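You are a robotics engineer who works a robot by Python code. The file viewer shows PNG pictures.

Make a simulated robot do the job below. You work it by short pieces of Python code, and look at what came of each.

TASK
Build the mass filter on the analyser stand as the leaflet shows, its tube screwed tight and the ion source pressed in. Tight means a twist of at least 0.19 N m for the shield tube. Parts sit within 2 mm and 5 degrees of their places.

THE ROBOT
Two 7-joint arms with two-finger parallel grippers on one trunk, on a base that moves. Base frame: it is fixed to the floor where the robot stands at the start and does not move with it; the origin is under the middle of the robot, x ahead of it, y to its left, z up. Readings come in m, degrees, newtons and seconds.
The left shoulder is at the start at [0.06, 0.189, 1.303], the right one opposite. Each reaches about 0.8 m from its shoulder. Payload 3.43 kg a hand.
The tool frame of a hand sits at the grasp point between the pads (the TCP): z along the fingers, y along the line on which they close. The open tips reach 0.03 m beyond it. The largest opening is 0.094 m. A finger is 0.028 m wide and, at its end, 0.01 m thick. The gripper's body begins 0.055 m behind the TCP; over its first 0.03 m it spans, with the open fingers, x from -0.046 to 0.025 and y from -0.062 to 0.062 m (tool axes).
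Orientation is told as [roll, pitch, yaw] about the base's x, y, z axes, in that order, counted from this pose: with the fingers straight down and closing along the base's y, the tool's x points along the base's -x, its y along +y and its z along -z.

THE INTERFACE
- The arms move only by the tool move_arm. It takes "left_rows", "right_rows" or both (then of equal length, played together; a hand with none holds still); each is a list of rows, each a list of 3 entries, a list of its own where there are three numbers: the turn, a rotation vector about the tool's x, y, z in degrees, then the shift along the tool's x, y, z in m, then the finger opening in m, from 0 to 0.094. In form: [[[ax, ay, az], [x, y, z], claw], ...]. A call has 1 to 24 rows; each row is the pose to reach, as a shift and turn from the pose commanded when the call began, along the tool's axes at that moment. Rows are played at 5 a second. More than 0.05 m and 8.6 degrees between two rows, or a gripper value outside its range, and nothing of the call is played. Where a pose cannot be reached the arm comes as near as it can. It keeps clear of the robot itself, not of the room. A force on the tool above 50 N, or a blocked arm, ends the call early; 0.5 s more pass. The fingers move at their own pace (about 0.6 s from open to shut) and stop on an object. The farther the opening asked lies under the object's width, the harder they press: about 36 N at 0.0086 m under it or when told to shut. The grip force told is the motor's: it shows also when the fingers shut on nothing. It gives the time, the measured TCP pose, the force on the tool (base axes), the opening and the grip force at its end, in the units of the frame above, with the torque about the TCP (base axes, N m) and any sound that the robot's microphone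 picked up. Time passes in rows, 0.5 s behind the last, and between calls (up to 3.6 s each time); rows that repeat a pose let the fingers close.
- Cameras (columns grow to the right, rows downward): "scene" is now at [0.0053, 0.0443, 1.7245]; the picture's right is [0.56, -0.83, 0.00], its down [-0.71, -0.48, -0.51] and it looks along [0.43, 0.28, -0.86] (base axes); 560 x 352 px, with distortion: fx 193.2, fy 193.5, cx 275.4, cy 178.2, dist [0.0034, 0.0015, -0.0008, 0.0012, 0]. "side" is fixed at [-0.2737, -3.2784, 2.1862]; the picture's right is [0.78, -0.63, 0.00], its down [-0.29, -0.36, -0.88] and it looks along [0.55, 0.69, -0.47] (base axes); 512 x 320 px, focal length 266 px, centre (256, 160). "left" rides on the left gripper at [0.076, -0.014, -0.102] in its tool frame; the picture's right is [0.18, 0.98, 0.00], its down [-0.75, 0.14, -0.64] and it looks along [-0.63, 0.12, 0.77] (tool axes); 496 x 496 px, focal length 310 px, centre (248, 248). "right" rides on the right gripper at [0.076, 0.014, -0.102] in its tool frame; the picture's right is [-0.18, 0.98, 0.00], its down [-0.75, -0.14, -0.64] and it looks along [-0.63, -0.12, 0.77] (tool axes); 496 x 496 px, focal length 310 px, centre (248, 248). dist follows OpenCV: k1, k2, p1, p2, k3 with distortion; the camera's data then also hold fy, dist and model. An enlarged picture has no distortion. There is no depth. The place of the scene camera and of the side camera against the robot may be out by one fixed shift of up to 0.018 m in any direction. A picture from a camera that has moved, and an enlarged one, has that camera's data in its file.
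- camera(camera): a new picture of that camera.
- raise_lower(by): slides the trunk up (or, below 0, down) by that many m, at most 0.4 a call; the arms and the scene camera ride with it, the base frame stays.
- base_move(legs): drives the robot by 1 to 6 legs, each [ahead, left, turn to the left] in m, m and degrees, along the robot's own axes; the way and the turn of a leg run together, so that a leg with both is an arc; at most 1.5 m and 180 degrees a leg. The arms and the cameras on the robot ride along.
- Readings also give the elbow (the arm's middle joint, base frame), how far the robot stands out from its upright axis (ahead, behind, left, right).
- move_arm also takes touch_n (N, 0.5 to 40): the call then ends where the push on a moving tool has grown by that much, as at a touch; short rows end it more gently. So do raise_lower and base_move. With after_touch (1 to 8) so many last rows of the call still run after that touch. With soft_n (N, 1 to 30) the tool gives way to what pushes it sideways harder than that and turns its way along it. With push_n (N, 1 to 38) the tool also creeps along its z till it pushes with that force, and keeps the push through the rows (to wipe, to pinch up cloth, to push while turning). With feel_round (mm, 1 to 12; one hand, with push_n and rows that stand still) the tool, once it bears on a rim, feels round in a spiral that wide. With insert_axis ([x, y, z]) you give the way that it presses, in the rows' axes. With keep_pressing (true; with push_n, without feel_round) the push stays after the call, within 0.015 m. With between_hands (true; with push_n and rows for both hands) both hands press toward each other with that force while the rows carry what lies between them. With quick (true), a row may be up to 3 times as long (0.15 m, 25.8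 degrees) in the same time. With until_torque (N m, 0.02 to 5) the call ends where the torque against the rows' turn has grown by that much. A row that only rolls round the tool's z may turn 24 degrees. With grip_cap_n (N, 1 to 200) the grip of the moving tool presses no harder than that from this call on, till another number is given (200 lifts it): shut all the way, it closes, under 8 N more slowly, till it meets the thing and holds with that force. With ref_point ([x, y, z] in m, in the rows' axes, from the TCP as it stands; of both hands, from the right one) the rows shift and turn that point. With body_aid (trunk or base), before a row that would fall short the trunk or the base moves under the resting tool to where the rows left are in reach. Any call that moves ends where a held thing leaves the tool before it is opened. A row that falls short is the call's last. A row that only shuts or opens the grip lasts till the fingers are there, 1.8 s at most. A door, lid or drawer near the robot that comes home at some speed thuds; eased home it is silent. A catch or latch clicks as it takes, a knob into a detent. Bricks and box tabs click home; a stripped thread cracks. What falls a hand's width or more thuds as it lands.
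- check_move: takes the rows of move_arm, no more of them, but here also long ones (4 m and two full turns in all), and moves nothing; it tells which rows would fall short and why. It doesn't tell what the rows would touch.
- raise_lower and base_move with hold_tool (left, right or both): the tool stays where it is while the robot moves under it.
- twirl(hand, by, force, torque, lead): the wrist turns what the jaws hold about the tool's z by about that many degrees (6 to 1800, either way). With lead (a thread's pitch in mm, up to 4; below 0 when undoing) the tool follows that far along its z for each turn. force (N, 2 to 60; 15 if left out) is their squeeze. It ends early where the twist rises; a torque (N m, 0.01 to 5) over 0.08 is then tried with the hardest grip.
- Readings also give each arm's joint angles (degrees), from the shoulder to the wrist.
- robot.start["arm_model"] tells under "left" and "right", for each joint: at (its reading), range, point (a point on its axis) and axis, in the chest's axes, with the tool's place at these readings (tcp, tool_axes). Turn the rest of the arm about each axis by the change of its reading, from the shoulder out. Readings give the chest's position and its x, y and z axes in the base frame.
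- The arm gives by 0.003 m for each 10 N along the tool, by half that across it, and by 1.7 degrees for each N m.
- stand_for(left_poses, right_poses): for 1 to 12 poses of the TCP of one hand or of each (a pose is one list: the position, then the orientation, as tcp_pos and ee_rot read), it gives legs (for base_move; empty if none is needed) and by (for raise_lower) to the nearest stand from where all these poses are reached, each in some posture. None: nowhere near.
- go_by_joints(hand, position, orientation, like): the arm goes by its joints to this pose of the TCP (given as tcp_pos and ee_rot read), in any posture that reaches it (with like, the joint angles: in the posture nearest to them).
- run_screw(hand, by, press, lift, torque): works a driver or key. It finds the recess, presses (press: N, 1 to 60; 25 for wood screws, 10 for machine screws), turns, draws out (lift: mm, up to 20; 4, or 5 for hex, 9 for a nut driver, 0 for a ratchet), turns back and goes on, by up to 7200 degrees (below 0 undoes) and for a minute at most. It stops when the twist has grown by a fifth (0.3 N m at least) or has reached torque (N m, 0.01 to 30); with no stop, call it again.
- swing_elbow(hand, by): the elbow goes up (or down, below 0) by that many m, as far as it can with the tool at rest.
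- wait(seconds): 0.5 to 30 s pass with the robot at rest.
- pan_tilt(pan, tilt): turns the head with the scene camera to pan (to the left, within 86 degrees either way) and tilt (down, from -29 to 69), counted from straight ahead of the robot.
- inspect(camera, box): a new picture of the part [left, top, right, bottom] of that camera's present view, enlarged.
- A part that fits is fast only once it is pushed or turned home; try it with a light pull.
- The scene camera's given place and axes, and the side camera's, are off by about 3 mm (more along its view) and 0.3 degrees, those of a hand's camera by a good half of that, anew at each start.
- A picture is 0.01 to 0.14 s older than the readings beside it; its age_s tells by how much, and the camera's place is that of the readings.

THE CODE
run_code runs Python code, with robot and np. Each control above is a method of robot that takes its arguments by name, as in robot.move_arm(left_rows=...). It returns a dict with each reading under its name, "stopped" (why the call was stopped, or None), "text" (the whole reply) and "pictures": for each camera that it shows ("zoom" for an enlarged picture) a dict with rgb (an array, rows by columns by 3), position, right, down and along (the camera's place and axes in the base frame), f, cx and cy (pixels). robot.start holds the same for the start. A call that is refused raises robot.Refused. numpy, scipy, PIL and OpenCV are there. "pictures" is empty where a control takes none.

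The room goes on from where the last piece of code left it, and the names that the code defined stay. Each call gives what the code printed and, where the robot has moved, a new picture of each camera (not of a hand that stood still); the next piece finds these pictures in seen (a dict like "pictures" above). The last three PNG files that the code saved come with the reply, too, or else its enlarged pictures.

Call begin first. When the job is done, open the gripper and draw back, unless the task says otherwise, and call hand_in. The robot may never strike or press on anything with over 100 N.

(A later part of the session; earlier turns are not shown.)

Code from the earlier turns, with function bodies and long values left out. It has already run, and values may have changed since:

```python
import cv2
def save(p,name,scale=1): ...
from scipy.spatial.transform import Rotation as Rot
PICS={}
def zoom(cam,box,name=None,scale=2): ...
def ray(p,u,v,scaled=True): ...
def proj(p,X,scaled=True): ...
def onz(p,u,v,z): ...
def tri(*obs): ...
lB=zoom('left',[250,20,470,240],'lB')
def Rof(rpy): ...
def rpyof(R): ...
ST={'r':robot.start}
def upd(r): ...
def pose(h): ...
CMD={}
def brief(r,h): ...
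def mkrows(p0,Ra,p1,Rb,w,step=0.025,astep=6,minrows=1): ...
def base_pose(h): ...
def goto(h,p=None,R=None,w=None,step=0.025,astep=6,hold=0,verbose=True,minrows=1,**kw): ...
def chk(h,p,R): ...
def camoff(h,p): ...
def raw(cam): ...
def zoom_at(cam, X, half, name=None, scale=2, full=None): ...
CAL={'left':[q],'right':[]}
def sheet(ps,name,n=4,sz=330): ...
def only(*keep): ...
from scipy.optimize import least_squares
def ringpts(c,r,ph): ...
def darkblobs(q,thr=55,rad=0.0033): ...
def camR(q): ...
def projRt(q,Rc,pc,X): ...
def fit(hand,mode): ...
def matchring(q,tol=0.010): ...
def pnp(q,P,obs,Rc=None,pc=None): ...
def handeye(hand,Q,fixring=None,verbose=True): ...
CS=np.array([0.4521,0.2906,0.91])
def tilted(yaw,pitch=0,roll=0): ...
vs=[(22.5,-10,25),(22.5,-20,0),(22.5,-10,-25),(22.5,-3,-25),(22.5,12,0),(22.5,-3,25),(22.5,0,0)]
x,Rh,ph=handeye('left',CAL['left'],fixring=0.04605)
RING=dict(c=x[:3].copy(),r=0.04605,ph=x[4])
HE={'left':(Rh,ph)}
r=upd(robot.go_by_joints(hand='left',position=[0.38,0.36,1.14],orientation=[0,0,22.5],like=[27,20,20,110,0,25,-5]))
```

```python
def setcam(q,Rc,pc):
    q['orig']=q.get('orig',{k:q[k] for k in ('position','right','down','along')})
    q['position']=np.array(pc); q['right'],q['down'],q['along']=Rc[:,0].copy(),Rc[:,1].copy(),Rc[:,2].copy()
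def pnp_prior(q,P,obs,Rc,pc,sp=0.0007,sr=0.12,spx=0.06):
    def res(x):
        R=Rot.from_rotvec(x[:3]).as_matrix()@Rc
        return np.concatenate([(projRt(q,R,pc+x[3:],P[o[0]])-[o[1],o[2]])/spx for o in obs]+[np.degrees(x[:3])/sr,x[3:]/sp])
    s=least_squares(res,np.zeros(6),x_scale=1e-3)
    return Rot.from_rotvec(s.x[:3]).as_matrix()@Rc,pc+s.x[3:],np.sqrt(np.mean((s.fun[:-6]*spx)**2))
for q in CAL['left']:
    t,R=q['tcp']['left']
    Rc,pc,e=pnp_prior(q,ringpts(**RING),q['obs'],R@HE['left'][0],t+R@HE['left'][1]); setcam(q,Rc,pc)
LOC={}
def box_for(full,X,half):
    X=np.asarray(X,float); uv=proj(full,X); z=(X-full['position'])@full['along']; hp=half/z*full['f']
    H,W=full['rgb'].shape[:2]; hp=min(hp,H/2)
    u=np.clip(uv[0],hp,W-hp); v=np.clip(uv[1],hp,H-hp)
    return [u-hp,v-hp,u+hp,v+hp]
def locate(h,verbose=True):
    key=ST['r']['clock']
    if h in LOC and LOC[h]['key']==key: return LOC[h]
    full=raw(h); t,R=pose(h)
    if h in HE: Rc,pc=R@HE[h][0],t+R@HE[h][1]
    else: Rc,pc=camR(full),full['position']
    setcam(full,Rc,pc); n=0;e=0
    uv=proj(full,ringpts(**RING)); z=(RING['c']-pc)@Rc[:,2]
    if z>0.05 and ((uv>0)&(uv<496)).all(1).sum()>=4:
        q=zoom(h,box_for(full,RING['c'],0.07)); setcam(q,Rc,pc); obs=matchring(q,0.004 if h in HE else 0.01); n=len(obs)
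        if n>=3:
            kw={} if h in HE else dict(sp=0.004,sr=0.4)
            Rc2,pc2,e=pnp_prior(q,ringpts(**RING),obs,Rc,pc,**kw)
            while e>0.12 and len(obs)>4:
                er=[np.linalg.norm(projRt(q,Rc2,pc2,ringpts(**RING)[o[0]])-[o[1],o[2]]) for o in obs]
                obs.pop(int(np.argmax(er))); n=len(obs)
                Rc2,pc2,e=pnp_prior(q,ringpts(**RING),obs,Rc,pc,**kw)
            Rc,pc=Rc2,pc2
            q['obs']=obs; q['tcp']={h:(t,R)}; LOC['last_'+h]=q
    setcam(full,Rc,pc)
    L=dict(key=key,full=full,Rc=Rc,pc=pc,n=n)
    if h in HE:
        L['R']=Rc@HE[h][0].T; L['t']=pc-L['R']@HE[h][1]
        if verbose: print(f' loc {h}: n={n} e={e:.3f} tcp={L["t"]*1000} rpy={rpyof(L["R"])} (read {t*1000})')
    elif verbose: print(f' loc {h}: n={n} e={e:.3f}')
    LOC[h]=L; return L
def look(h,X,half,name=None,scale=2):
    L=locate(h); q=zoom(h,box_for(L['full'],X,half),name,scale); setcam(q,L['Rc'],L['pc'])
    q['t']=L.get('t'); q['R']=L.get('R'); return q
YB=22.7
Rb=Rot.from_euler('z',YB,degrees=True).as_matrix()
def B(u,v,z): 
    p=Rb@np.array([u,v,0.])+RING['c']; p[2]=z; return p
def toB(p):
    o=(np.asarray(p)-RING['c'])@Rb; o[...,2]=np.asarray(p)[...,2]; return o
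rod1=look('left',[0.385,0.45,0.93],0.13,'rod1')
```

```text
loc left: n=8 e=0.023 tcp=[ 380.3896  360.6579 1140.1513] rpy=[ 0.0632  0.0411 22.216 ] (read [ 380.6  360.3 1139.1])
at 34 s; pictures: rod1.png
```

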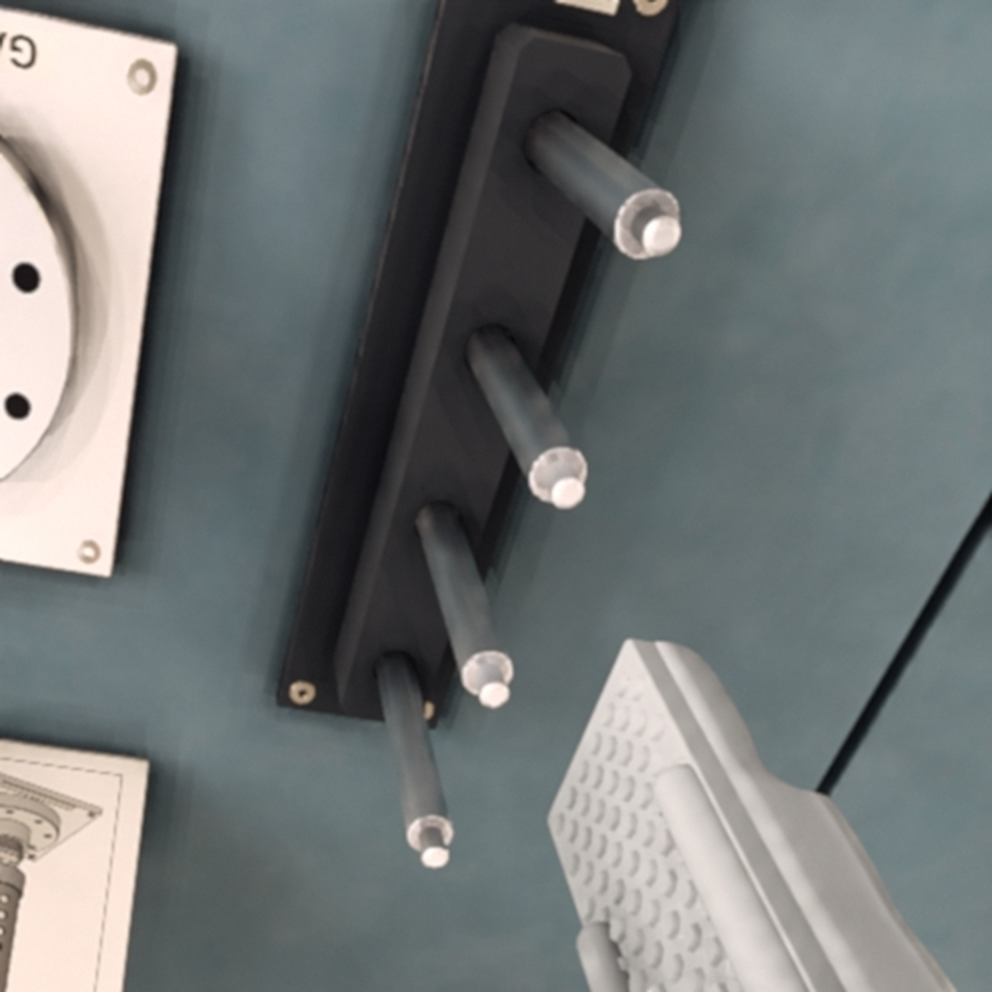

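```python
def ortho(q,c,z,half,n=400,yaw=None):
    # image: up = +u (away), right = -v
    yaw=YB if yaw is None else yaw
    Rz=Rot.from_euler('z',yaw,degrees=True).as_matrix()
    s=(np.arange(n)+0.5)/n*2*half-half
    V,U=np.meshgrid(-s,-s)
    X=np.stack([U,V,0*U],-1)@Rz.T+np.array([c[0],c[1],z])
    uv=proj(q,X,False).astype(np.float32)-0.5
    return cv2.remap(q['rgb'],uv[...,0],uv[...,1],cv2.INTER_CUBIC)
def grid(im,half,stepmm=5,col=(0,255,0)):
    im=im.copy(); n=im.shape[0]; k=n/(2*half*1000)
    m=int(half*1000//stepmm)
    for i in range(-m,m+1):
        for j in range(-m,m+1):
            x=int(round(n/2+i*stepmm*k-0.5)); y=int(round(n/2+j*stepmm*k-0.5))
            cv2.drawMarker(im,(x,y),(255,0,0) if (i==0 and j==0) else col,cv2.MARKER_CROSS,5,1)
    return im
ims=[]
for z in (0.906,0.908,0.909,0.910,0.912,0.913):
    a=np.mean([ortho(q,RING['c'],z,0.03,440).astype(float) for q in CAL['left']],0)
    a=np.clip((a-100)*2,0,255).astype(np.uint8); ims.append(grid(a,0.03,10))
sheet(ims,'sheet.png',3,440)
pts=[(661,235),(568,493),(494,694),(434,856)]
print(tri((rod1,661,235),(lB,504,461)),tri((rod1,568,493),(lB,500,720)))
```

```text
(array([0.3172, 0.4187, 0.9833]), array([0.0019, 0.0019])) (array([0.3644, 0.4387, 0.9831]), array([0.0019, 0.0019]))
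at 34 s; pictures: sheet.png
```

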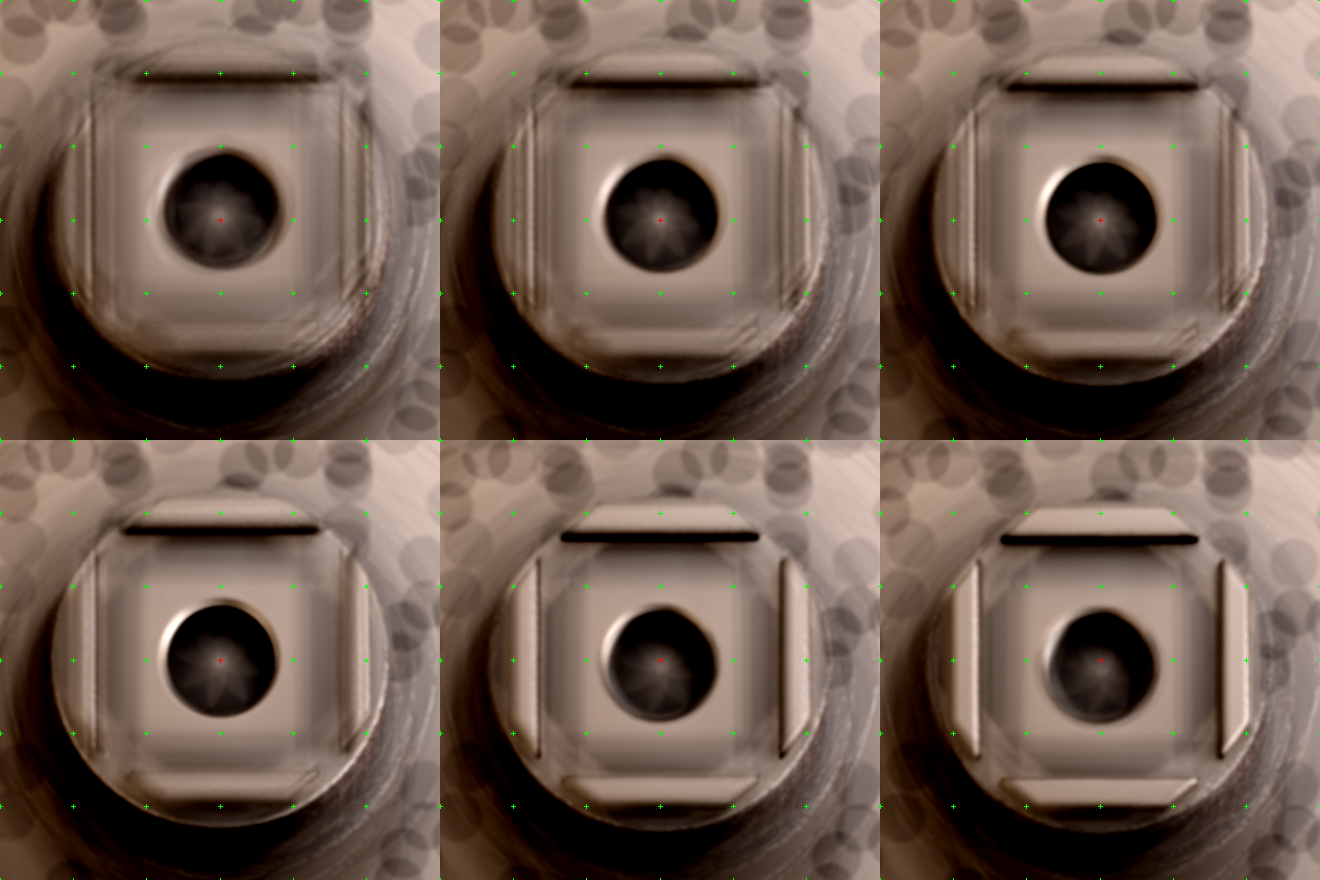

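```python
print(chk('right',[0.30,-0.20,1.2],[0,0,0]))
r=goto('right',[0.30,-0.20,1.2],[0,0,0])
print(toB(np.array([[0.4788,0.1153,0.872],[0.4765,0.0388,0.872],[0.5245,0.1154,0.862],[0.5363,0.0703,0.868],[0.6063,0.1179,0.86]])))
r=goto('left',B(-0.02,-0.12,1.10),[0,0,22.7],hold=1)
T1=look('left',B(0.0,-0.2,0.88),0.11,'T1')
r=goto('left',B(-0.03,-0.21,1.08),[0,0,-10],hold=1)
T2=look('left',B(0.0,-0.2,0.88),0.11,'T2')
```

```text
every row is in reach
t=36.7 right p=[0.3011, -0.2007, 1.2031] rot=[-0.1, 0.0, 0.0] F=[0.3, -1.0, 0.8] T=[-0.01, 0.01, 0.02] w=0.0942 g=0.1 stop=None
[[-0.0429 -0.172   0.872 ]
 [-0.0745 -0.2417  0.872 ]
 [-0.0007 -0.1895  0.862 ]
 [-0.0072 -0.2357  0.868 ]
 [ 0.0758 -0.2188  0.86  ]]
t=39.7 left p=[0.4835, 0.1732, 1.1017] rot=[-0.1, 0.1, 22.8] F=[0.3, 0.8, 0.5] T=[0.01, -0.02, -0.03] w=0.0941 g=0.1 stop=None
 loc left: n=7 e=0.035 tcp=[ 482.2459  173.3623 1102.4825] rpy=[-0.0731  0.0861 22.7778] (read [ 483.5  173.2 1101.7])
t=41.5 left p=[0.507, 0.085, 1.0802] rot=[0.1, 0.1, -9.9] F=[0.6, -0.6, 0.2] T=[-0.01, 0.01, -0.01] w=0.0941 g=0.2 stop=None
 loc left: n=0 e=0.000 tcp=[ 507.    85.  1080.2] rpy=[ 0.1  0.1 -9.9] (read [ 507.    85.  1080.2])
at 42 s; pictures: scene, right, left, side, T1.png, T2.png
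```

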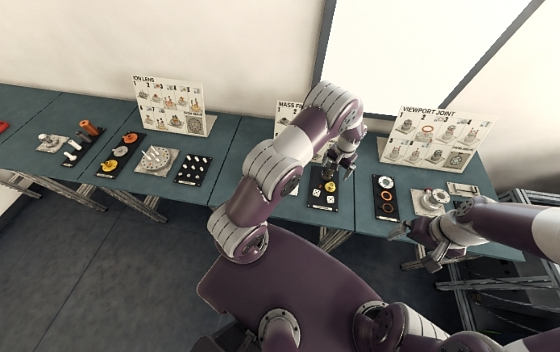

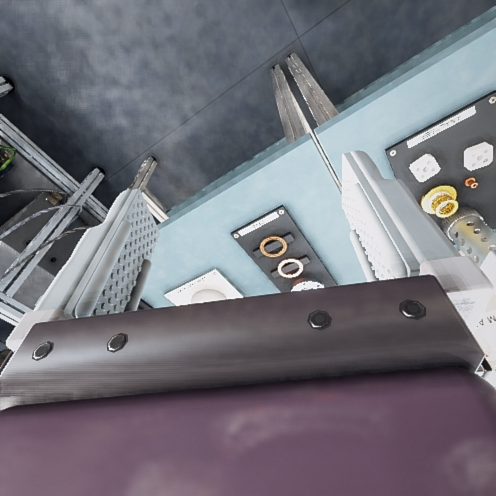

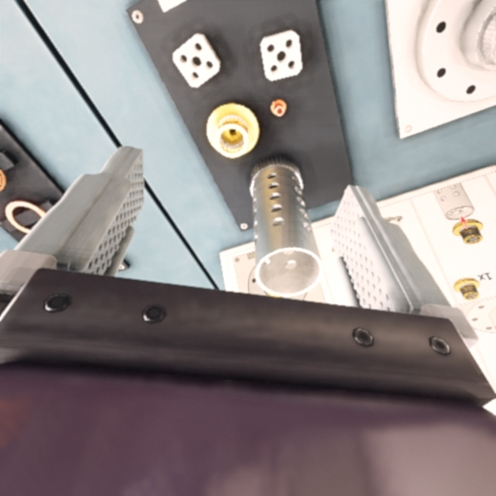

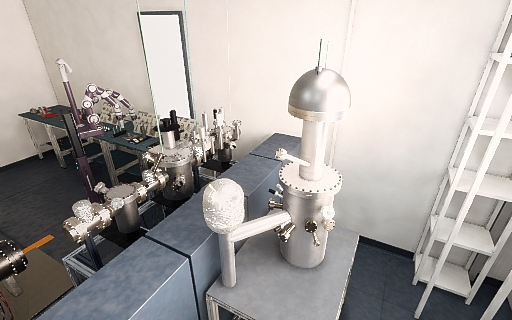

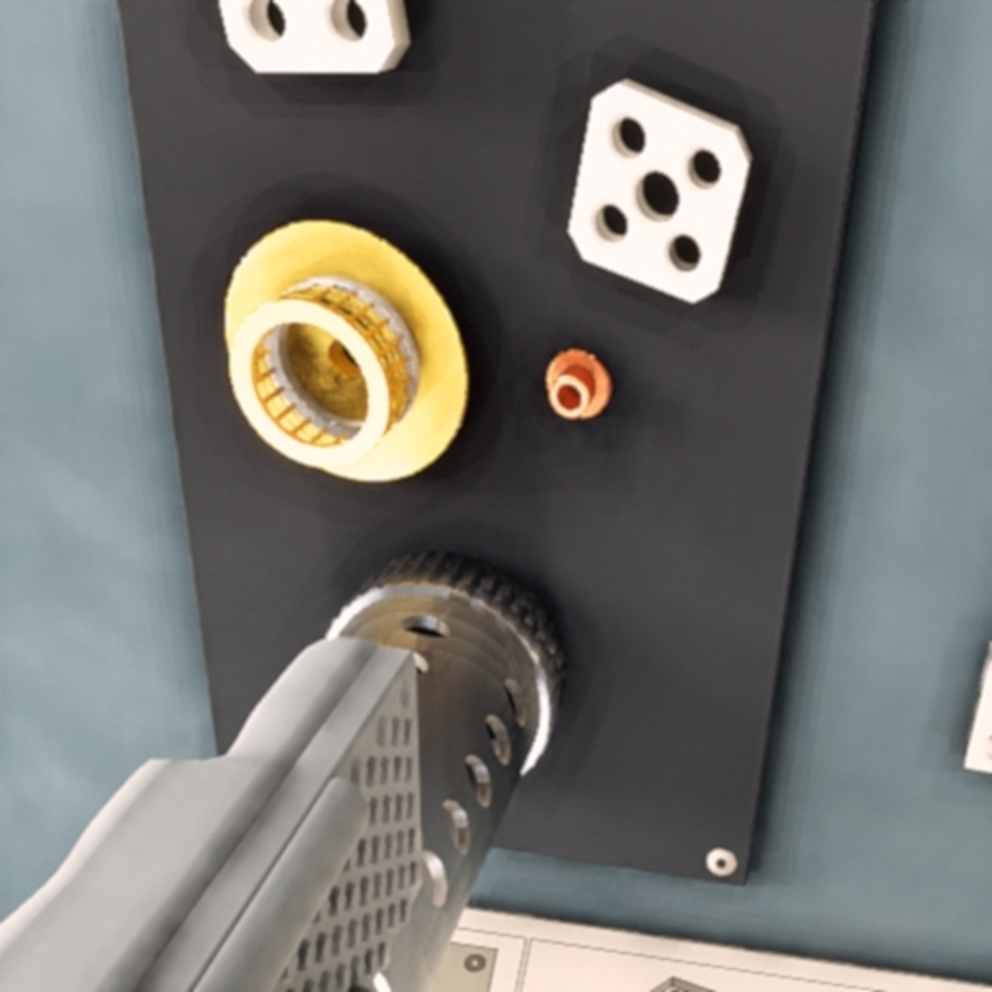

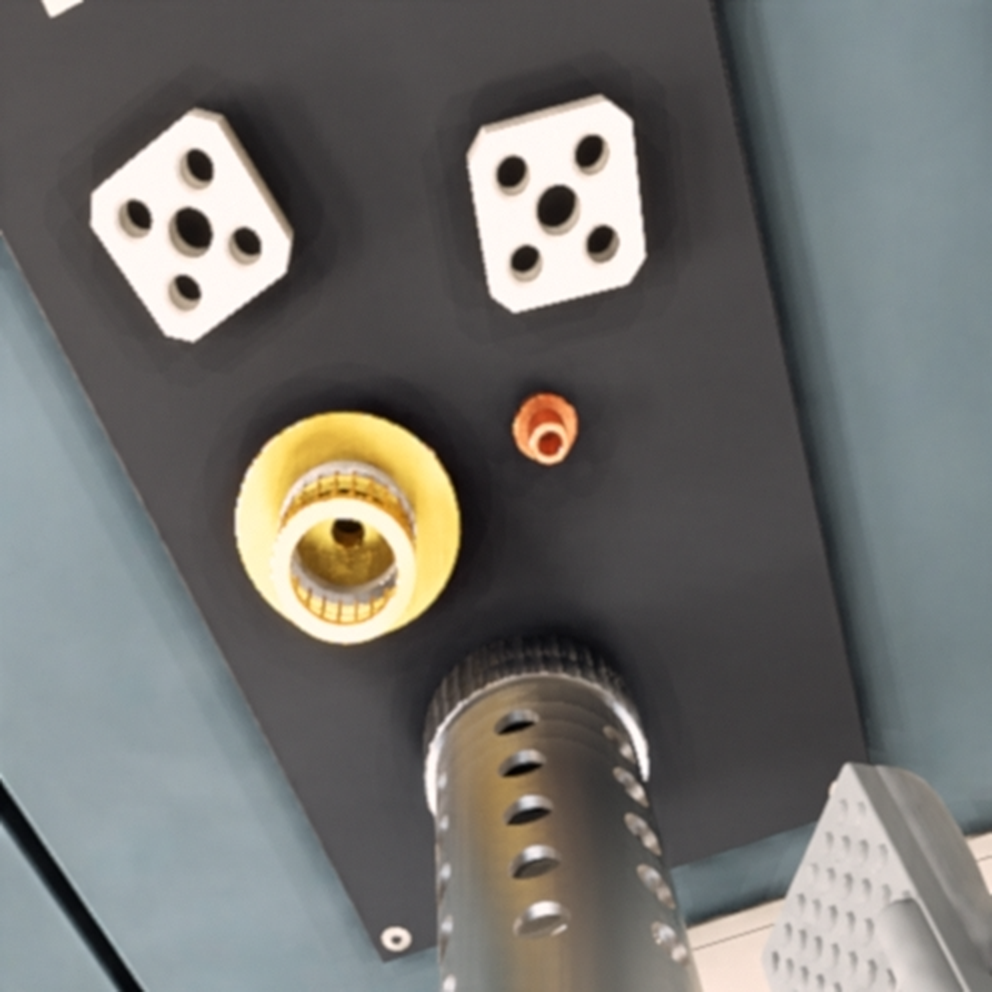

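```python
TV=[T1,T2]
for i,(p,rpy) in enumerate([(B(-0.09,-0.15,1.08),[0,0,0]),(B(-0.06,-0.14,1.10),[0,0,60]),(B(-0.08,-0.13,1.08),[0,0,-40])]):
    r=goto('left',p,rpy,hold=1)
    TV.append(look('left',B(-0.02,-0.21,0.88),0.11,'T%d'%(i+3)))
    PICS['F%d'%(i+3)]=LOC['left']['full']
```

```text
t=42.9 left p=[0.4282, 0.1194, 1.0794] rot=[-0.1, -0.4, -0.1] F=[0.0, 0.5, 0.0] T=[0.01, -0.02, -0.01] w=0.0941 g=0.0 stop=None
 loc left: n=6 e=0.037 tcp=[ 427.7683  119.2322 1079.8833] rpy=[-0.1462 -0.4434 -0.0959] (read [ 428.2  119.4 1079.4])
t=45.5 left p=[0.4525, 0.1374, 1.101] rot=[-0.1, -0.3, 60.2] F=[0.1, 1.1, -0.4] T=[-0.01, 0.0, 0.0] w=0.0941 g=0.0 stop=None
 loc left: n=7 e=0.036 tcp=[ 451.6768  137.0212 1101.8239] rpy=[ 0.0177 -0.2996 60.0475] (read [ 452.5  137.4 1101. ])
t=49.3 left p=[0.4294, 0.1404, 1.0823] rot=[0.0, 0.1, -39.9] F=[-0.1, 0.7, -0.1] T=[0.0, -0.01, 0.01] w=0.0941 g=0.2 stop=None
 loc left: n=3 e=0.028 tcp=[ 429.9236  141.19   1081.2615] rpy=[  0.0653   0.1323 -39.9705] (read [ 429.4  140.4 1082.3])
at 49 s; pictures: scene, left, side, T3.png, T4.png, T5.png
```

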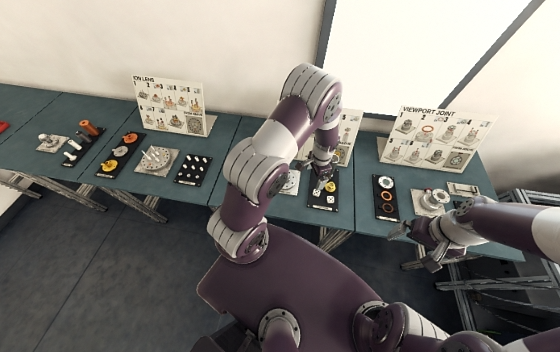

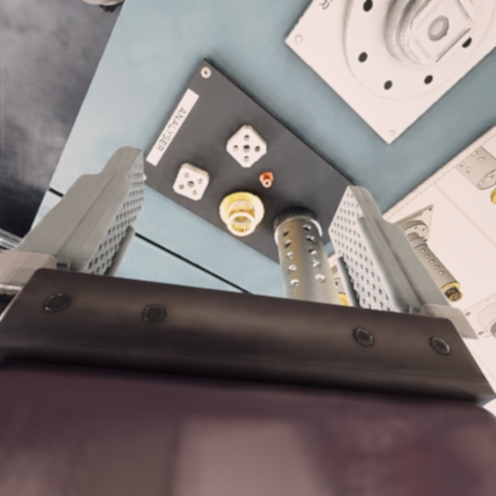

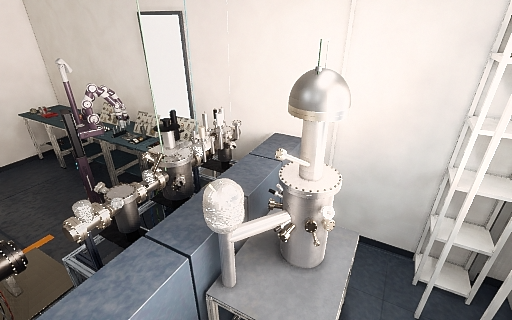

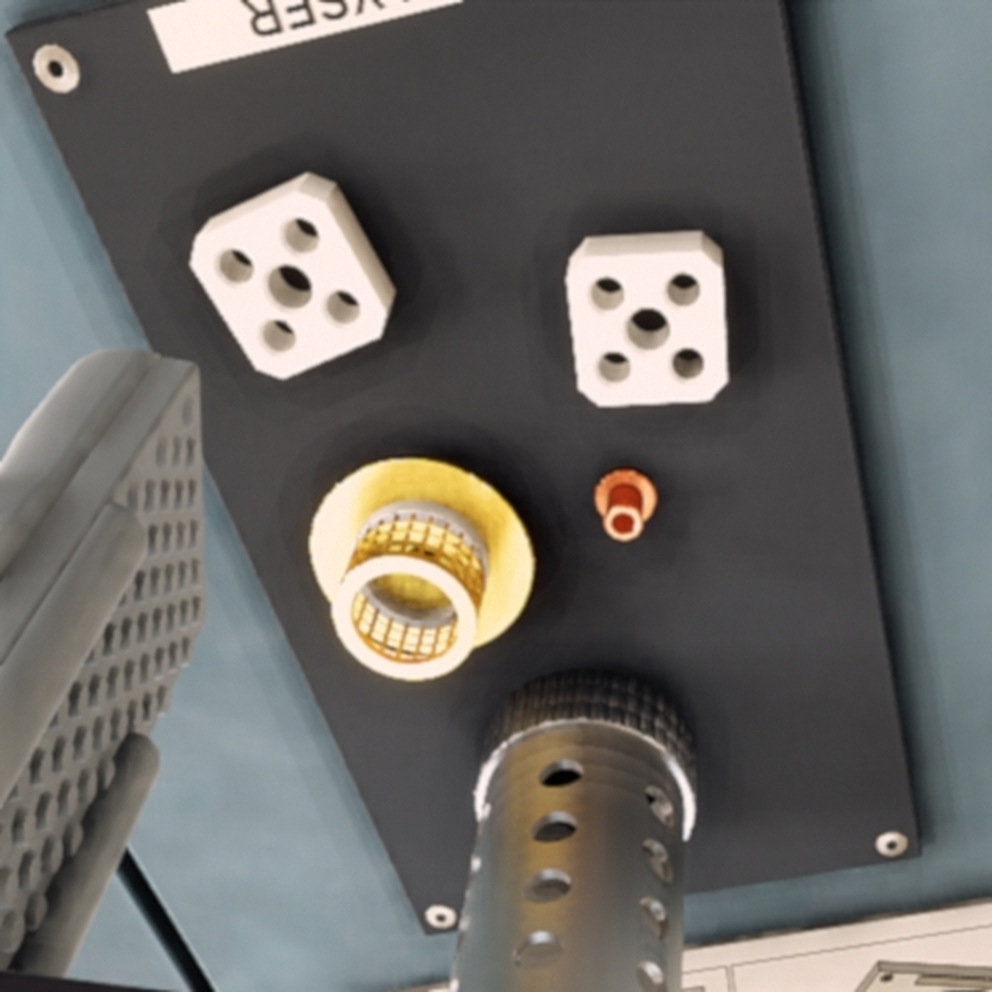

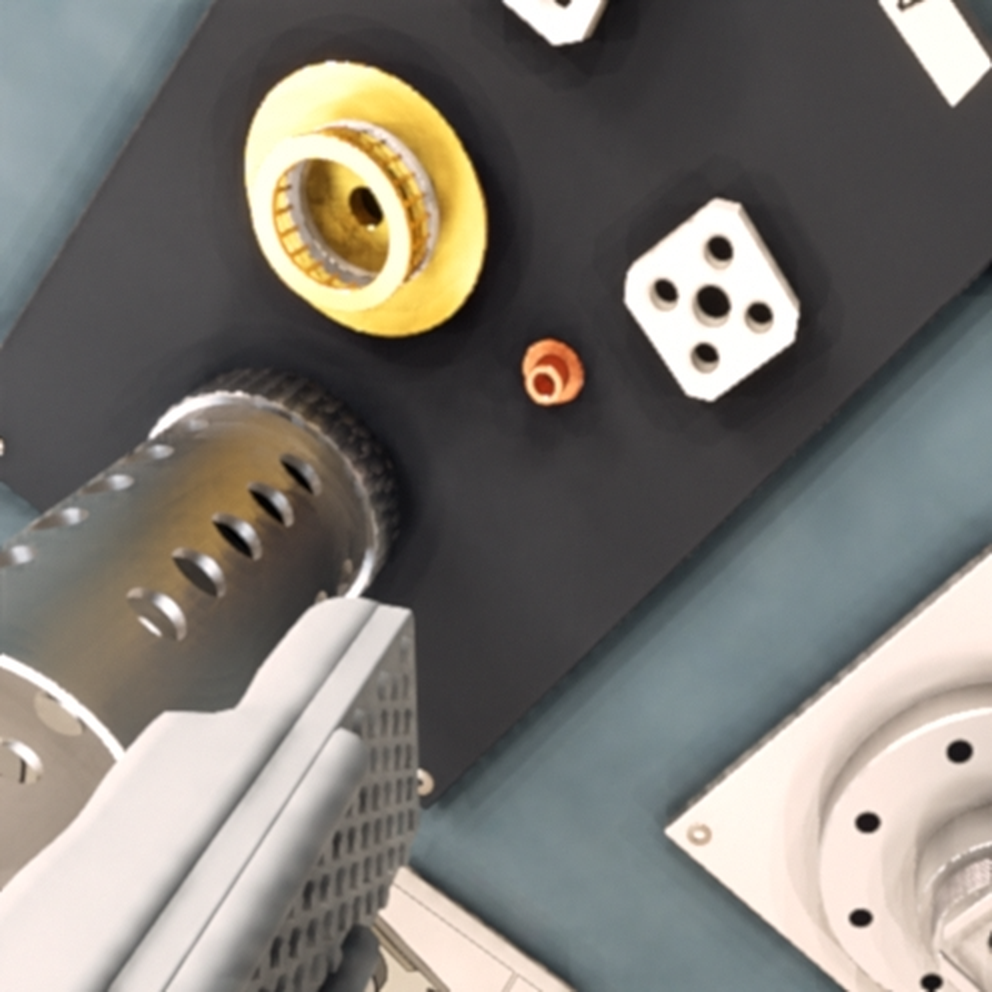

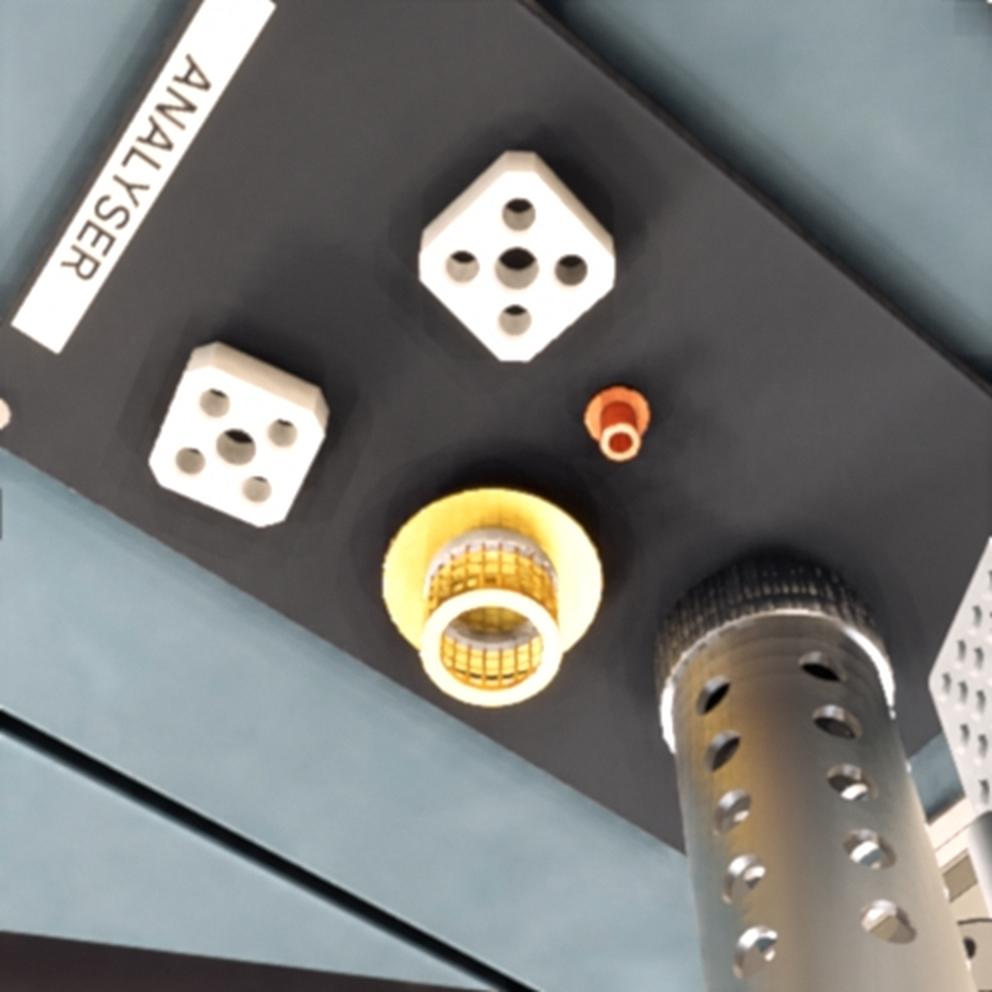

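```python
T3,T4,T5=TV[2:]
def tb(name,*obs):
    X,e=tri(*obs); print(name,X*1000,'B',toB(X)*1000,'err',e*1000); return X
cupT=tb('cup top',(T1,569,397),(T2,549,443),(T3,622,522),(T4,545,385),(T5,620,442))
cupF=tb('cup flange',(T1,579,384),(T2,546,428),(T3,626,498),(T4,553,372),(T5,617,417))
sp1=tb('sp1',(T1,658,196),(T2,557,209),(T3,648,329),(T4,711,305),(T5,517,268))
sp2=tb('sp2',(T2,190,232),(T3,289,286),(T5,236,446))
ionT=tb('ion top',(T1,309,385),(T2,345,571),(T3,405,618),(T4,331,223),(T5,490,648))
ionF=tb('ion fl',(T1,346,352),(T2,347,525),(T4,366,199),(T5,493,580))
tb('screw',(T1,721,861),(T3,891,844))
tb('screw',(T2,396,939),(T3,440,917))
h1=[tb('sp1h',(T3,*a),(T5,*b)) for a,b in [((607,293),(462,266)),((684,289),(518,213)),((687,364),(571,270)),((614,367),(515,320))]]
h2=[tb('sp2h',(T3,*a),(T5,*b)) for a,b in [((301,235),(214,403)),((343,306),(283,432)),((278,336),(257,489)),((235,265),(190,461))]]
ims=[]
for c,z,hf in [(cupT,cupT[2],0.02),(sp1,sp1[2],0.025),(sp2,sp2[2],0.025),(cupT,cupT[2]-0.013,0.02),(ionT,ionT[2],0.03),(ionT,ionF[2],0.03)]:
    a=np.mean([ortho(q,c,z,hf,440).astype(float) for q in (T2,T3,T5)],0).astype(np.uint8); ims.append(grid(a,hf,5))
sheet(ims,'sheet.png',3,440)
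```

```text
cup top [519.3492 117.82   873.8023] B [  -4.4949 -185.2917  873.8023] err [0.0706 0.4134 0.1928 0.4175 0.0612]
cup flange [519.3135 117.9756 862.0625] B [  -4.4677 -185.1343  862.0625] err [0.2295 0.4334 0.2157 0.129  0.2126]
sp1 [475.6855 116.503  868.5263] B [ -45.2846 -169.6566  868.5263] err [0.3496 0.3869 0.1704 0.0668 0.0922]
sp2 [480.6686  41.1843 868.0993] B [ -69.7534 -241.0639  868.0993] err [0.2682 0.0831 0.218 ]
ion top [540.9148  72.4145 894.097 ] B [  -2.1221 -235.5022  894.097 ] err [0.1337 0.3104 0.1904 0.2955 0.1018]
ion fl [541.6113  71.7486 864.2465] B [  -1.7365 -236.3853  864.2465] err [0.5007 0.5262 0.3667 0.5597]
screw [612.1762 207.5182 860.9352] B [ 115.7567 -138.3642  860.9352] err [0.012 0.012]
screw [664.0449  84.2038 860.6312] B [ 116.0198 -272.1428  860.6312] err [0.0887 0.0887]
sp1h [469.2851 106.9836 869.7945] B [ -54.8628 -175.9686  869.7945] err [0.0357 0.0357]
sp1h [465.1907 122.6433 870.6087] B [ -52.5968 -159.9419  870.6087] err [0.0036 0.0036]
sp1h [481.3918 126.1387 869.411 ] B [ -36.3018 -162.9694  869.411 ] err [0.0599 0.0599]
sp1h [484.9385 110.706  869.6556] B [ -38.9854 -178.5753  869.6556] err [0.0446 0.0446]
sp2h [468.7904  43.9892 870.2553] B [ -79.629  -233.8924  870.2553] err [0.0706 0.0706]
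sp2h [482.4757  52.5981 869.0153] B [ -63.6816 -231.2317  869.0153] err [0.0648 0.0648]
sp2h [491.4115  39.153  869.1266] B [ -60.6265 -247.0836  869.1266] err [0.0068 0.0068]
sp2h [477.7862  30.4507 869.5471] B [ -76.5546 -249.8538  869.5471] err [0.1561 0.1561]
at 49 s; pictures: sheet.png
```

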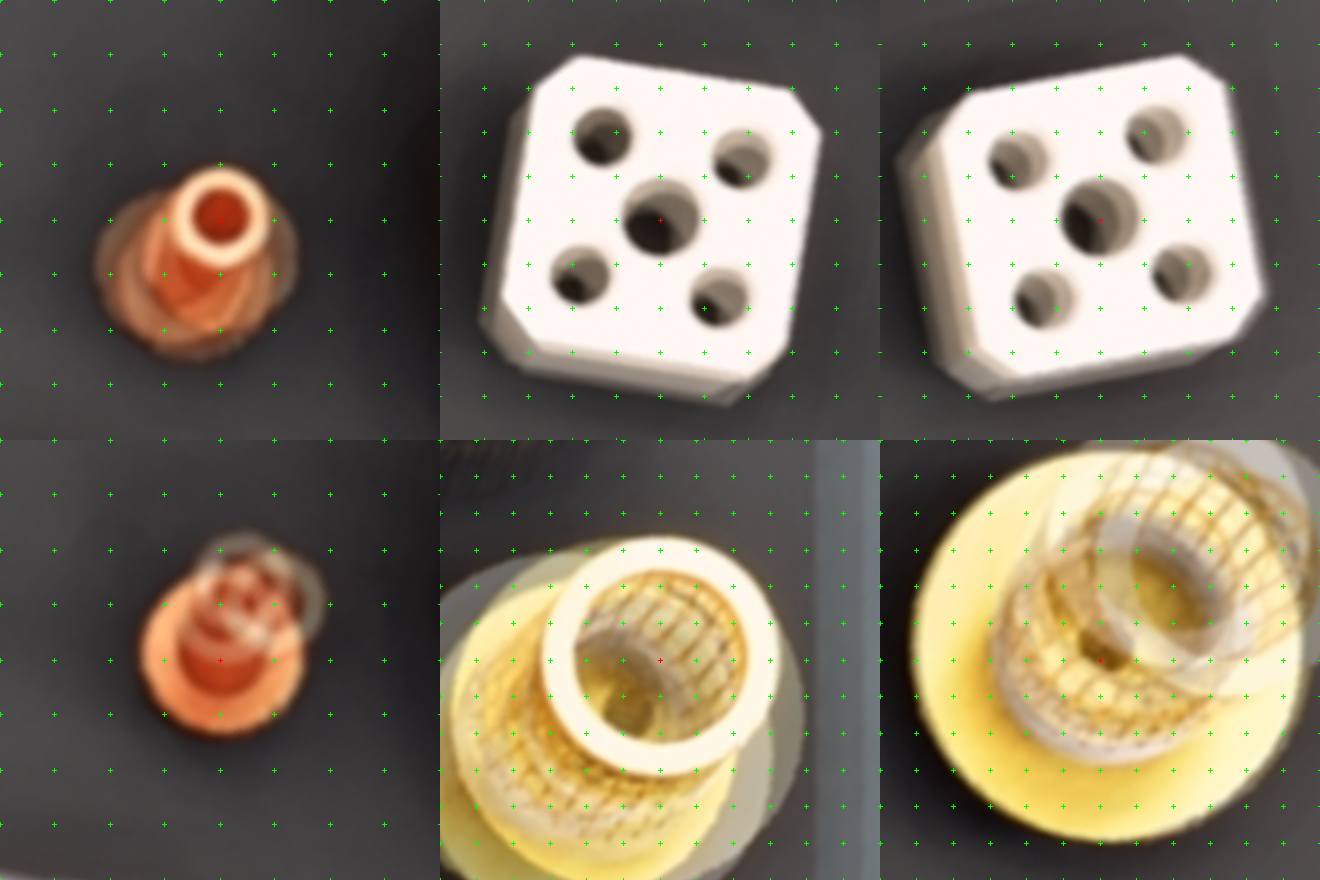

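```python
r=goto('left',B(-0.08,-0.05,1.10),[0,0,22.7],hold=1)
def toolpic(h,X,half,name=None,scale=2):
    # picture with camera data in the TOOL frame
    full=raw(h); setcam(full,*HE[h]); q=zoom(h,box_for(full,X,half),name,scale); setcam(q,*HE[h]); return q
G94=toolpic('left',[0,0,0.005],0.075,'G94')
r=goto('left',w=0.04,hold=3)
G40=toolpic('left',[0,0,0.005],0.045,'G40')
r=goto('left',w=0.012,hold=3)
G12=toolpic('left',[0,0,0.005],0.045,'G12')
```

```text
t=51.9 left p=[0.4, 0.2149, 1.1019] rot=[-0.4, 0.1, 22.9] F=[-0.3, 0.0, 0.3] T=[-0.01, 0.04, -0.02] w=0.0941 g=0.0 stop=None
t=53.3 left p=[0.3999, 0.2147, 1.1016] rot=[-0.1, -0.1, 22.7] F=[-0.1, 0.3, -0.3] T=[0.0, 0.0, -0.01] w=0.0401 g=0.2 stop=None
t=54.5 left p=[0.4012, 0.2132, 1.1017] rot=[-0.1, 0.0, 22.7] F=[-1.2, -0.4, -0.9] T=[-0.04, 0.0, 0.03] w=0.0123 g=0.1 stop=None
at 55 s; pictures: scene, left, side, G94.png, G40.png, G12.png
```

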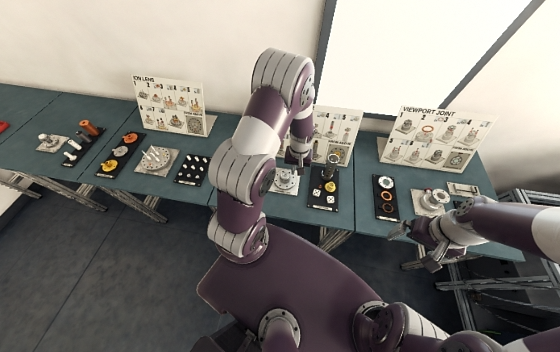

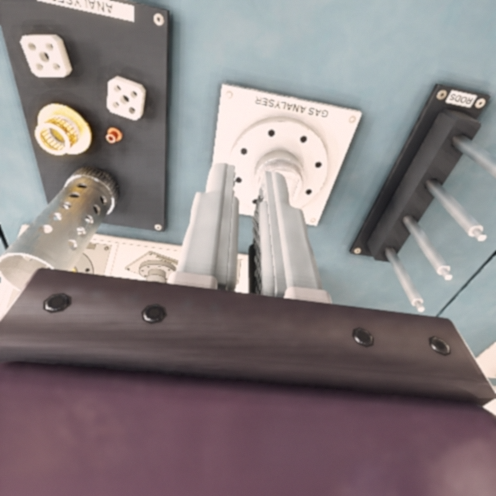

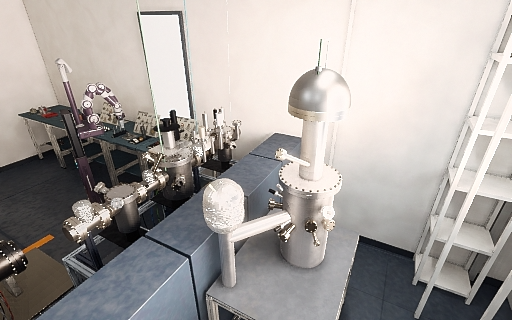

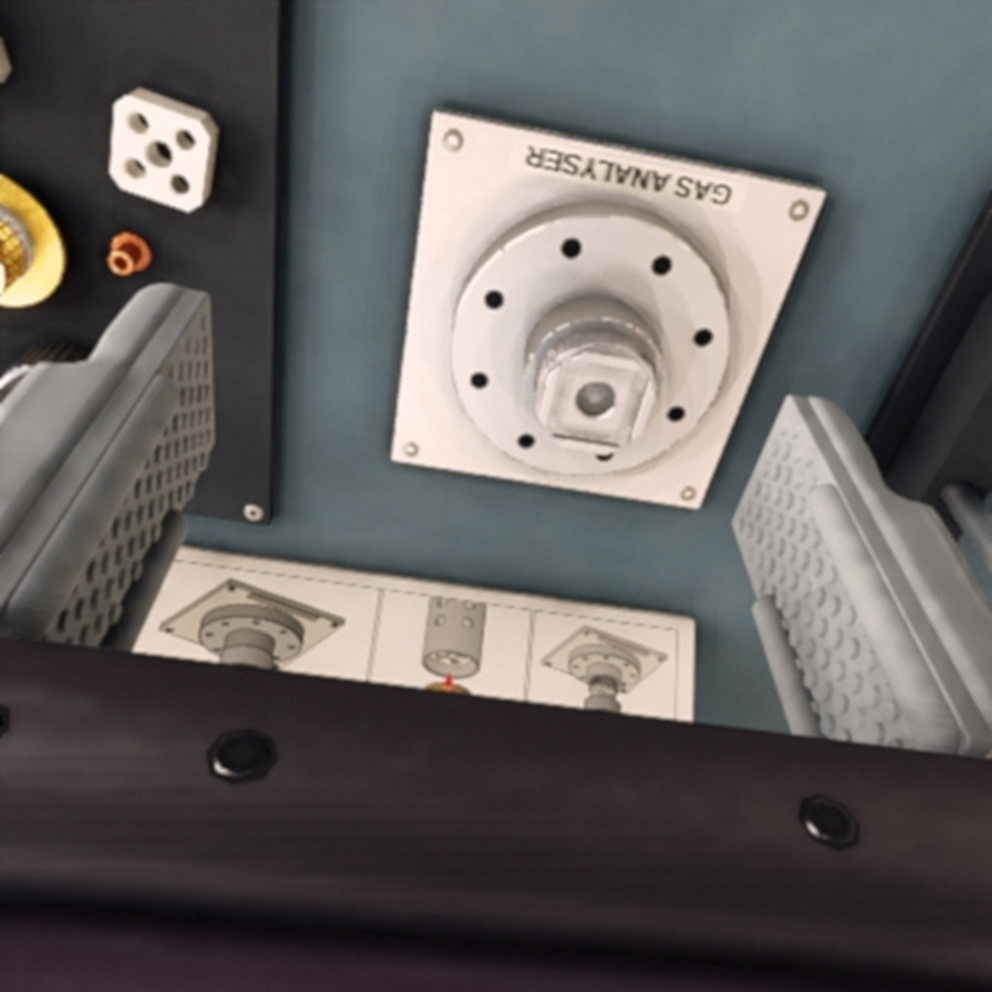

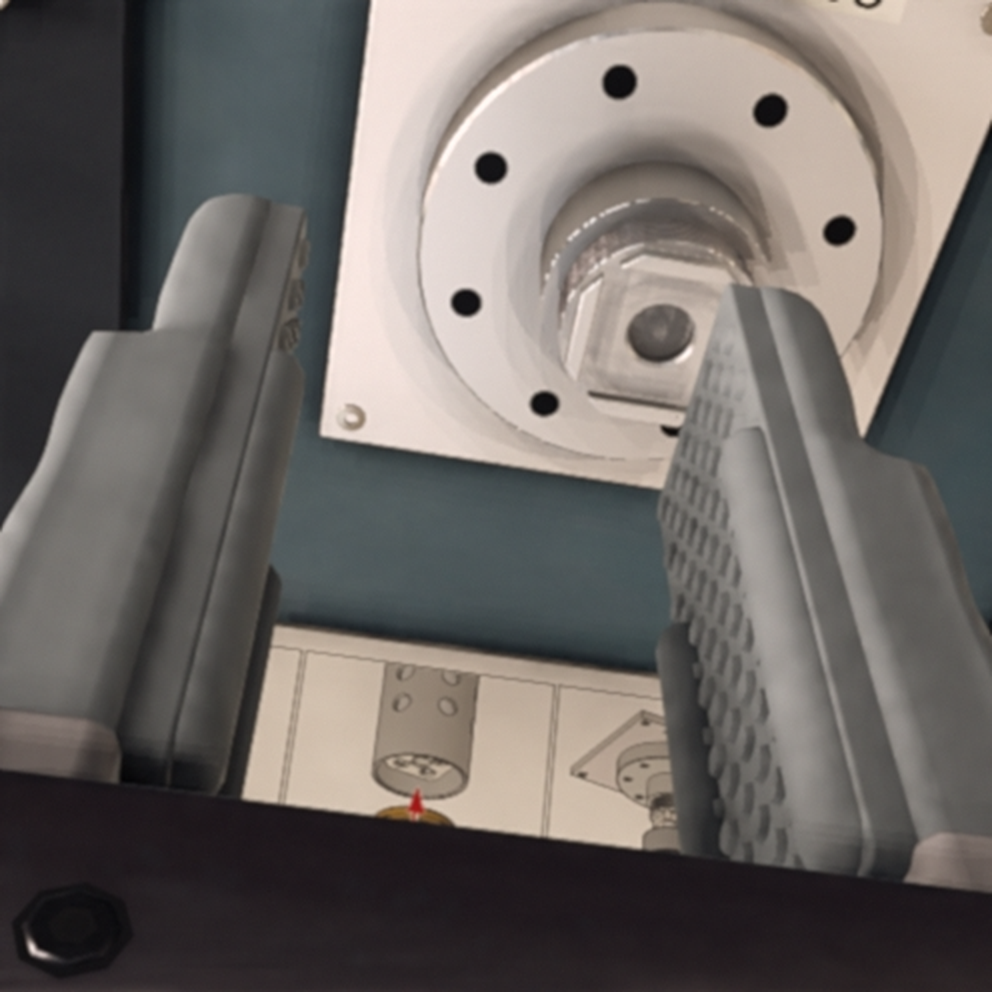

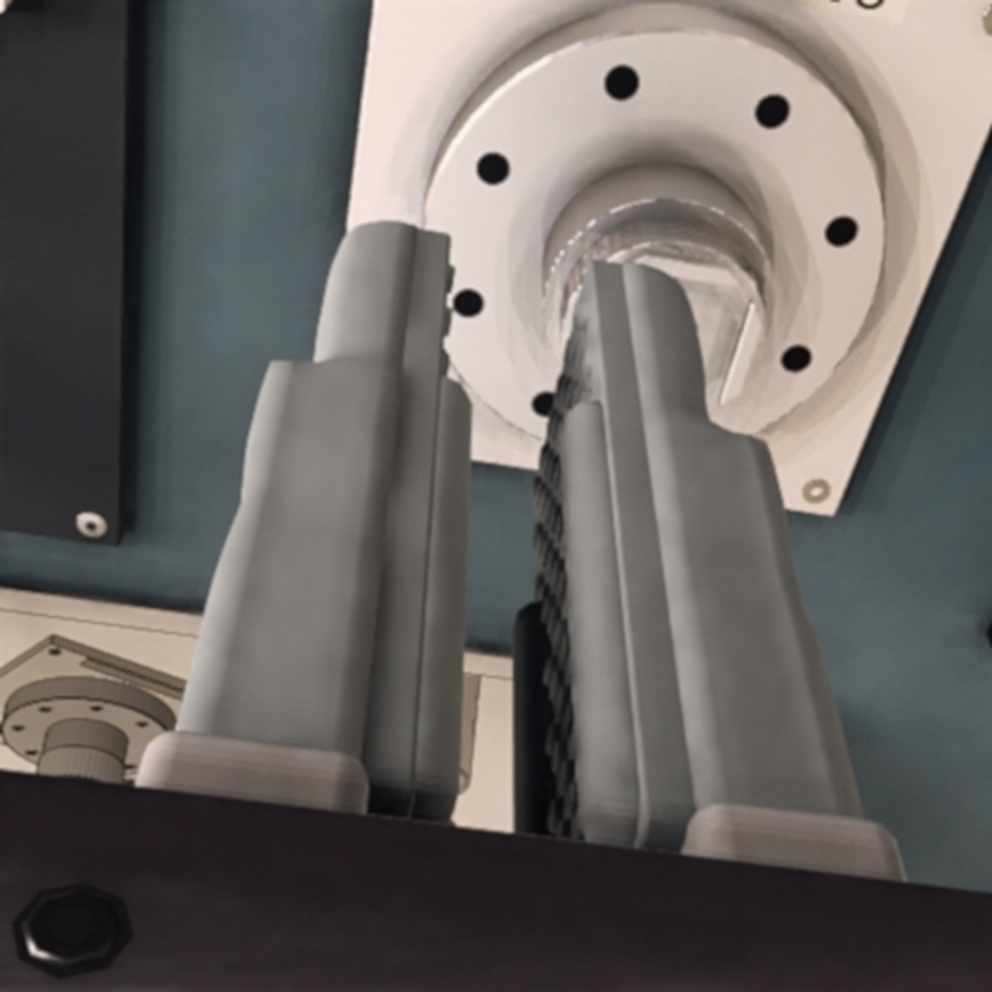

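```python
def sh(q,dy):
    p=dict(q); p['position']=q['position']-np.array([0,dy,0]); return p
for nm,sg,obs in [('+near',1,[(G94,.0941,787,396),(G40,.0401,733,285),(G12,.0123,594,262)]),('+far',1,[(G94,.0941,733,524),(G40,.0401,659,510)]),('-near',-1,[(G94,.0941,209,293),(G40,.0401,305,208),(G12,.0123,447,234)]),
  ('+ridge',1,[(G94,.0941,822,486),(G40,.0401,752,428),(G12,.0123,592,402)]),('+step',1,[(G94,.0941,933,506),(G40,.0401,922,467),(G12,.0123,765,441)]),('-step',-1,[(G94,.0941,40,364),(G40,.0401,92,332),(G12,.0123,272,362)])]:
    X,e=tri(*[(sh(q,sg*w/2),u,v) for q,w,u,v in obs]); print(nm,X*1000,e*1000)
o,d=ray(G94,214,443); print(o+d*((-0.047-0.002-o[1])/d[1]))
# right hand as an observer: reachable poses?
def lookR(yaw,pitch): return tilted(yaw,pitch,0)
for yaw in (60,80,100):
  for pitch in (-45,-60,-75,-90):
    R=lookR(yaw,pitch); p=B(0,0,1.0)-R[:,2]*0.16
    print(yaw,pitch,p,chk('right',p,R)[:200])
```

```text
+near [11.9255  1.6774 30.9173] [0.1185 0.2894 0.1787]
+far [-14.2969   0.7441  28.1347] [0.1538 0.1538]
-near [12.9358 -1.1372 29.5376] [0.0856 0.0344 0.11  ]
+ridge [11.5809  0.2321  4.0814] [0.3107 0.247  0.2047]
+step [14.486  13.6523 -2.2848] [0.1402 0.1915 0.1096]
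-step [ 13.7    -14.5647  -0.9234] [0.0583 0.1612 0.1048]
[-0.0169 -0.049   0.0327]
60 -45 [0.3954 0.1925 1.1131] every row is in reach
60 -60 [0.3827 0.1705 1.08  ] every row is in reach
60 -75 [0.3747 0.1567 1.0414] right hand would fall short: row 7, 8 (row 7: joint 3, 6, 7 at its end (1 is at the shoulder); short by 0.006 m and 2.0 degrees; another posture of the arm reaches the last pose; with body_aid the rob
60 -90 [0.372  0.1519 1.    ] right hand would fall short: row 6, 7, 8, 9 (row 6: joint 3, 6 at its end (1 is at the shoulder); short by 0.01 m and 3.0 degrees; another posture of the arm reaches the last pose; with body_aid the r
80 -45 [0.4323 0.1791 1.1131] every row is in reach
80 -60 [0.4279 0.154  1.08  ] every row is in reach
80 -75 [0.4252 0.1383 1.0414] right hand would fall short: row 8 (row 8: joint 3, 6 at its end (1 is at the shoulder); short by 0.046 m and 14.0 degrees; another posture of the arm reaches the last pose; with body_aid the robot lo
80 -90 [0.4242 0.1329 1.    ] right hand would fall short: row 7, 8, 9 (row 7: joint 3, 6 at its end (1 is at the shoulder); short by 0.045 m and 13.0 degrees; another posture of the arm reaches the last pose; with body_aid the ro
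100 -45 [0.4716 0.1791 1.1131] every row is in reach
100 -60 [0.4761 0.154  1.08  ] right hand would fall short: row 9 (row 9: joint 6 at its end (1 is at the shoulder); short by 0.031 m and 8.0 degrees; another posture of the arm reaches the last pose; with body_aid the robot looks 
100 -75 [0.4788 0.1383 1.0414] right hand would fall short: row 7, 8, 9 (row 7: joint 6 at its end (1 is at the shoulder); short by 0.015 m and 5.0 degrees; another posture of the arm reaches the last pose; with body_aid the robot 
100 -90 [0.4798 0.1329 1.    ] right hand would fall short: row 6, 7, 8, 9 (row 6: joint 6 at its end (1 is at the shoulder); short by 0.023 m and 7.0 degrees; another posture of the arm reaches the last pose; with body_aid the rob
at 55 s; pictures: scene, side
```

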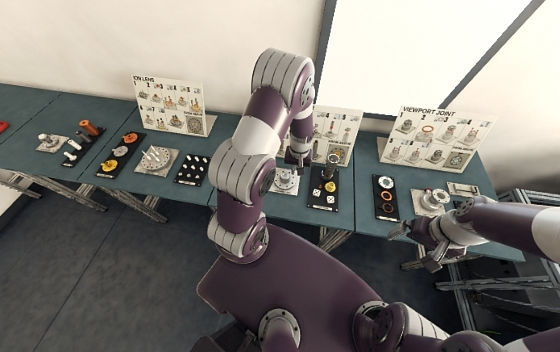

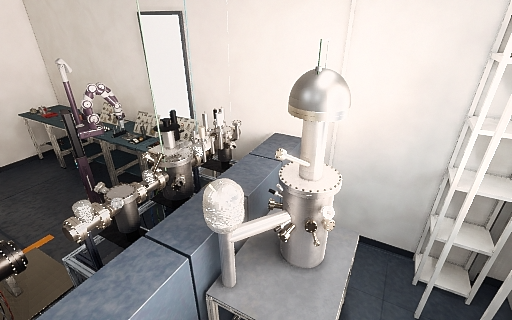

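```python
r=goto('left',B(0.0,-0.13,1.12),[0,0,0],w=0.094,hold=2)
U1=look('left',B(0.075,-0.215,1.0),0.06,'U1')
r=goto('left',B(0.05,-0.13,1.12),[0,0,-50],hold=1)
U2=look('left',B(0.075,-0.215,1.0),0.06,'U2')
r=goto('left',B(-0.03,-0.05,1.10),[0,0,22.7],hold=1)
R=tilted(80,-60); p=np.array([0.39,-0.06,1.16]); print(chk('right',p,R))
```

```text
t=56.2 left p=[0.5053, 0.1702, 1.1194] rot=[-0.2, 0.0, -0.1] F=[0.2, -0.8, 1.0] T=[0.0, -0.01, -0.01] w=0.0937 g=0.0 stop=None
 loc left: n=6 e=0.043 tcp=[ 504.6858  169.6744 1119.8465] rpy=[-0.1233 -0.0221 -0.0541] (read [ 505.3  170.2 1119.4])
t=58.4 left p=[0.5502, 0.1897, 1.1203] rot=[0.2, 0.0, -50.0] F=[-0.1, 0.4, 1.4] T=[-0.01, -0.02, -0.04] w=0.0937 g=0.1 stop=None
 loc left: n=0 e=0.000 tcp=[ 550.2  189.7 1120.3] rpy=[  0.2   0.  -50. ] (read [ 550.2  189.7 1120.3])
t=61.4 left p=[0.4442, 0.2343, 1.1014] rot=[-0.2, -0.3, 22.9] F=[0.4, 0.6, 0.4] T=[-0.01, 0.0, 0.02] w=0.0937 g=0.1 stop=None
right hand would fall short: row 7 (row 7: joint 6 at its end (1 is at the shoulder); short by 0.017 m and 10.0 degrees; another posture of the arm reaches the last pose; with body_aid the robot looks for a place from which the rows are in reach)
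at 61 s; pictures: scene, left, side, U1.png, U2.png
```

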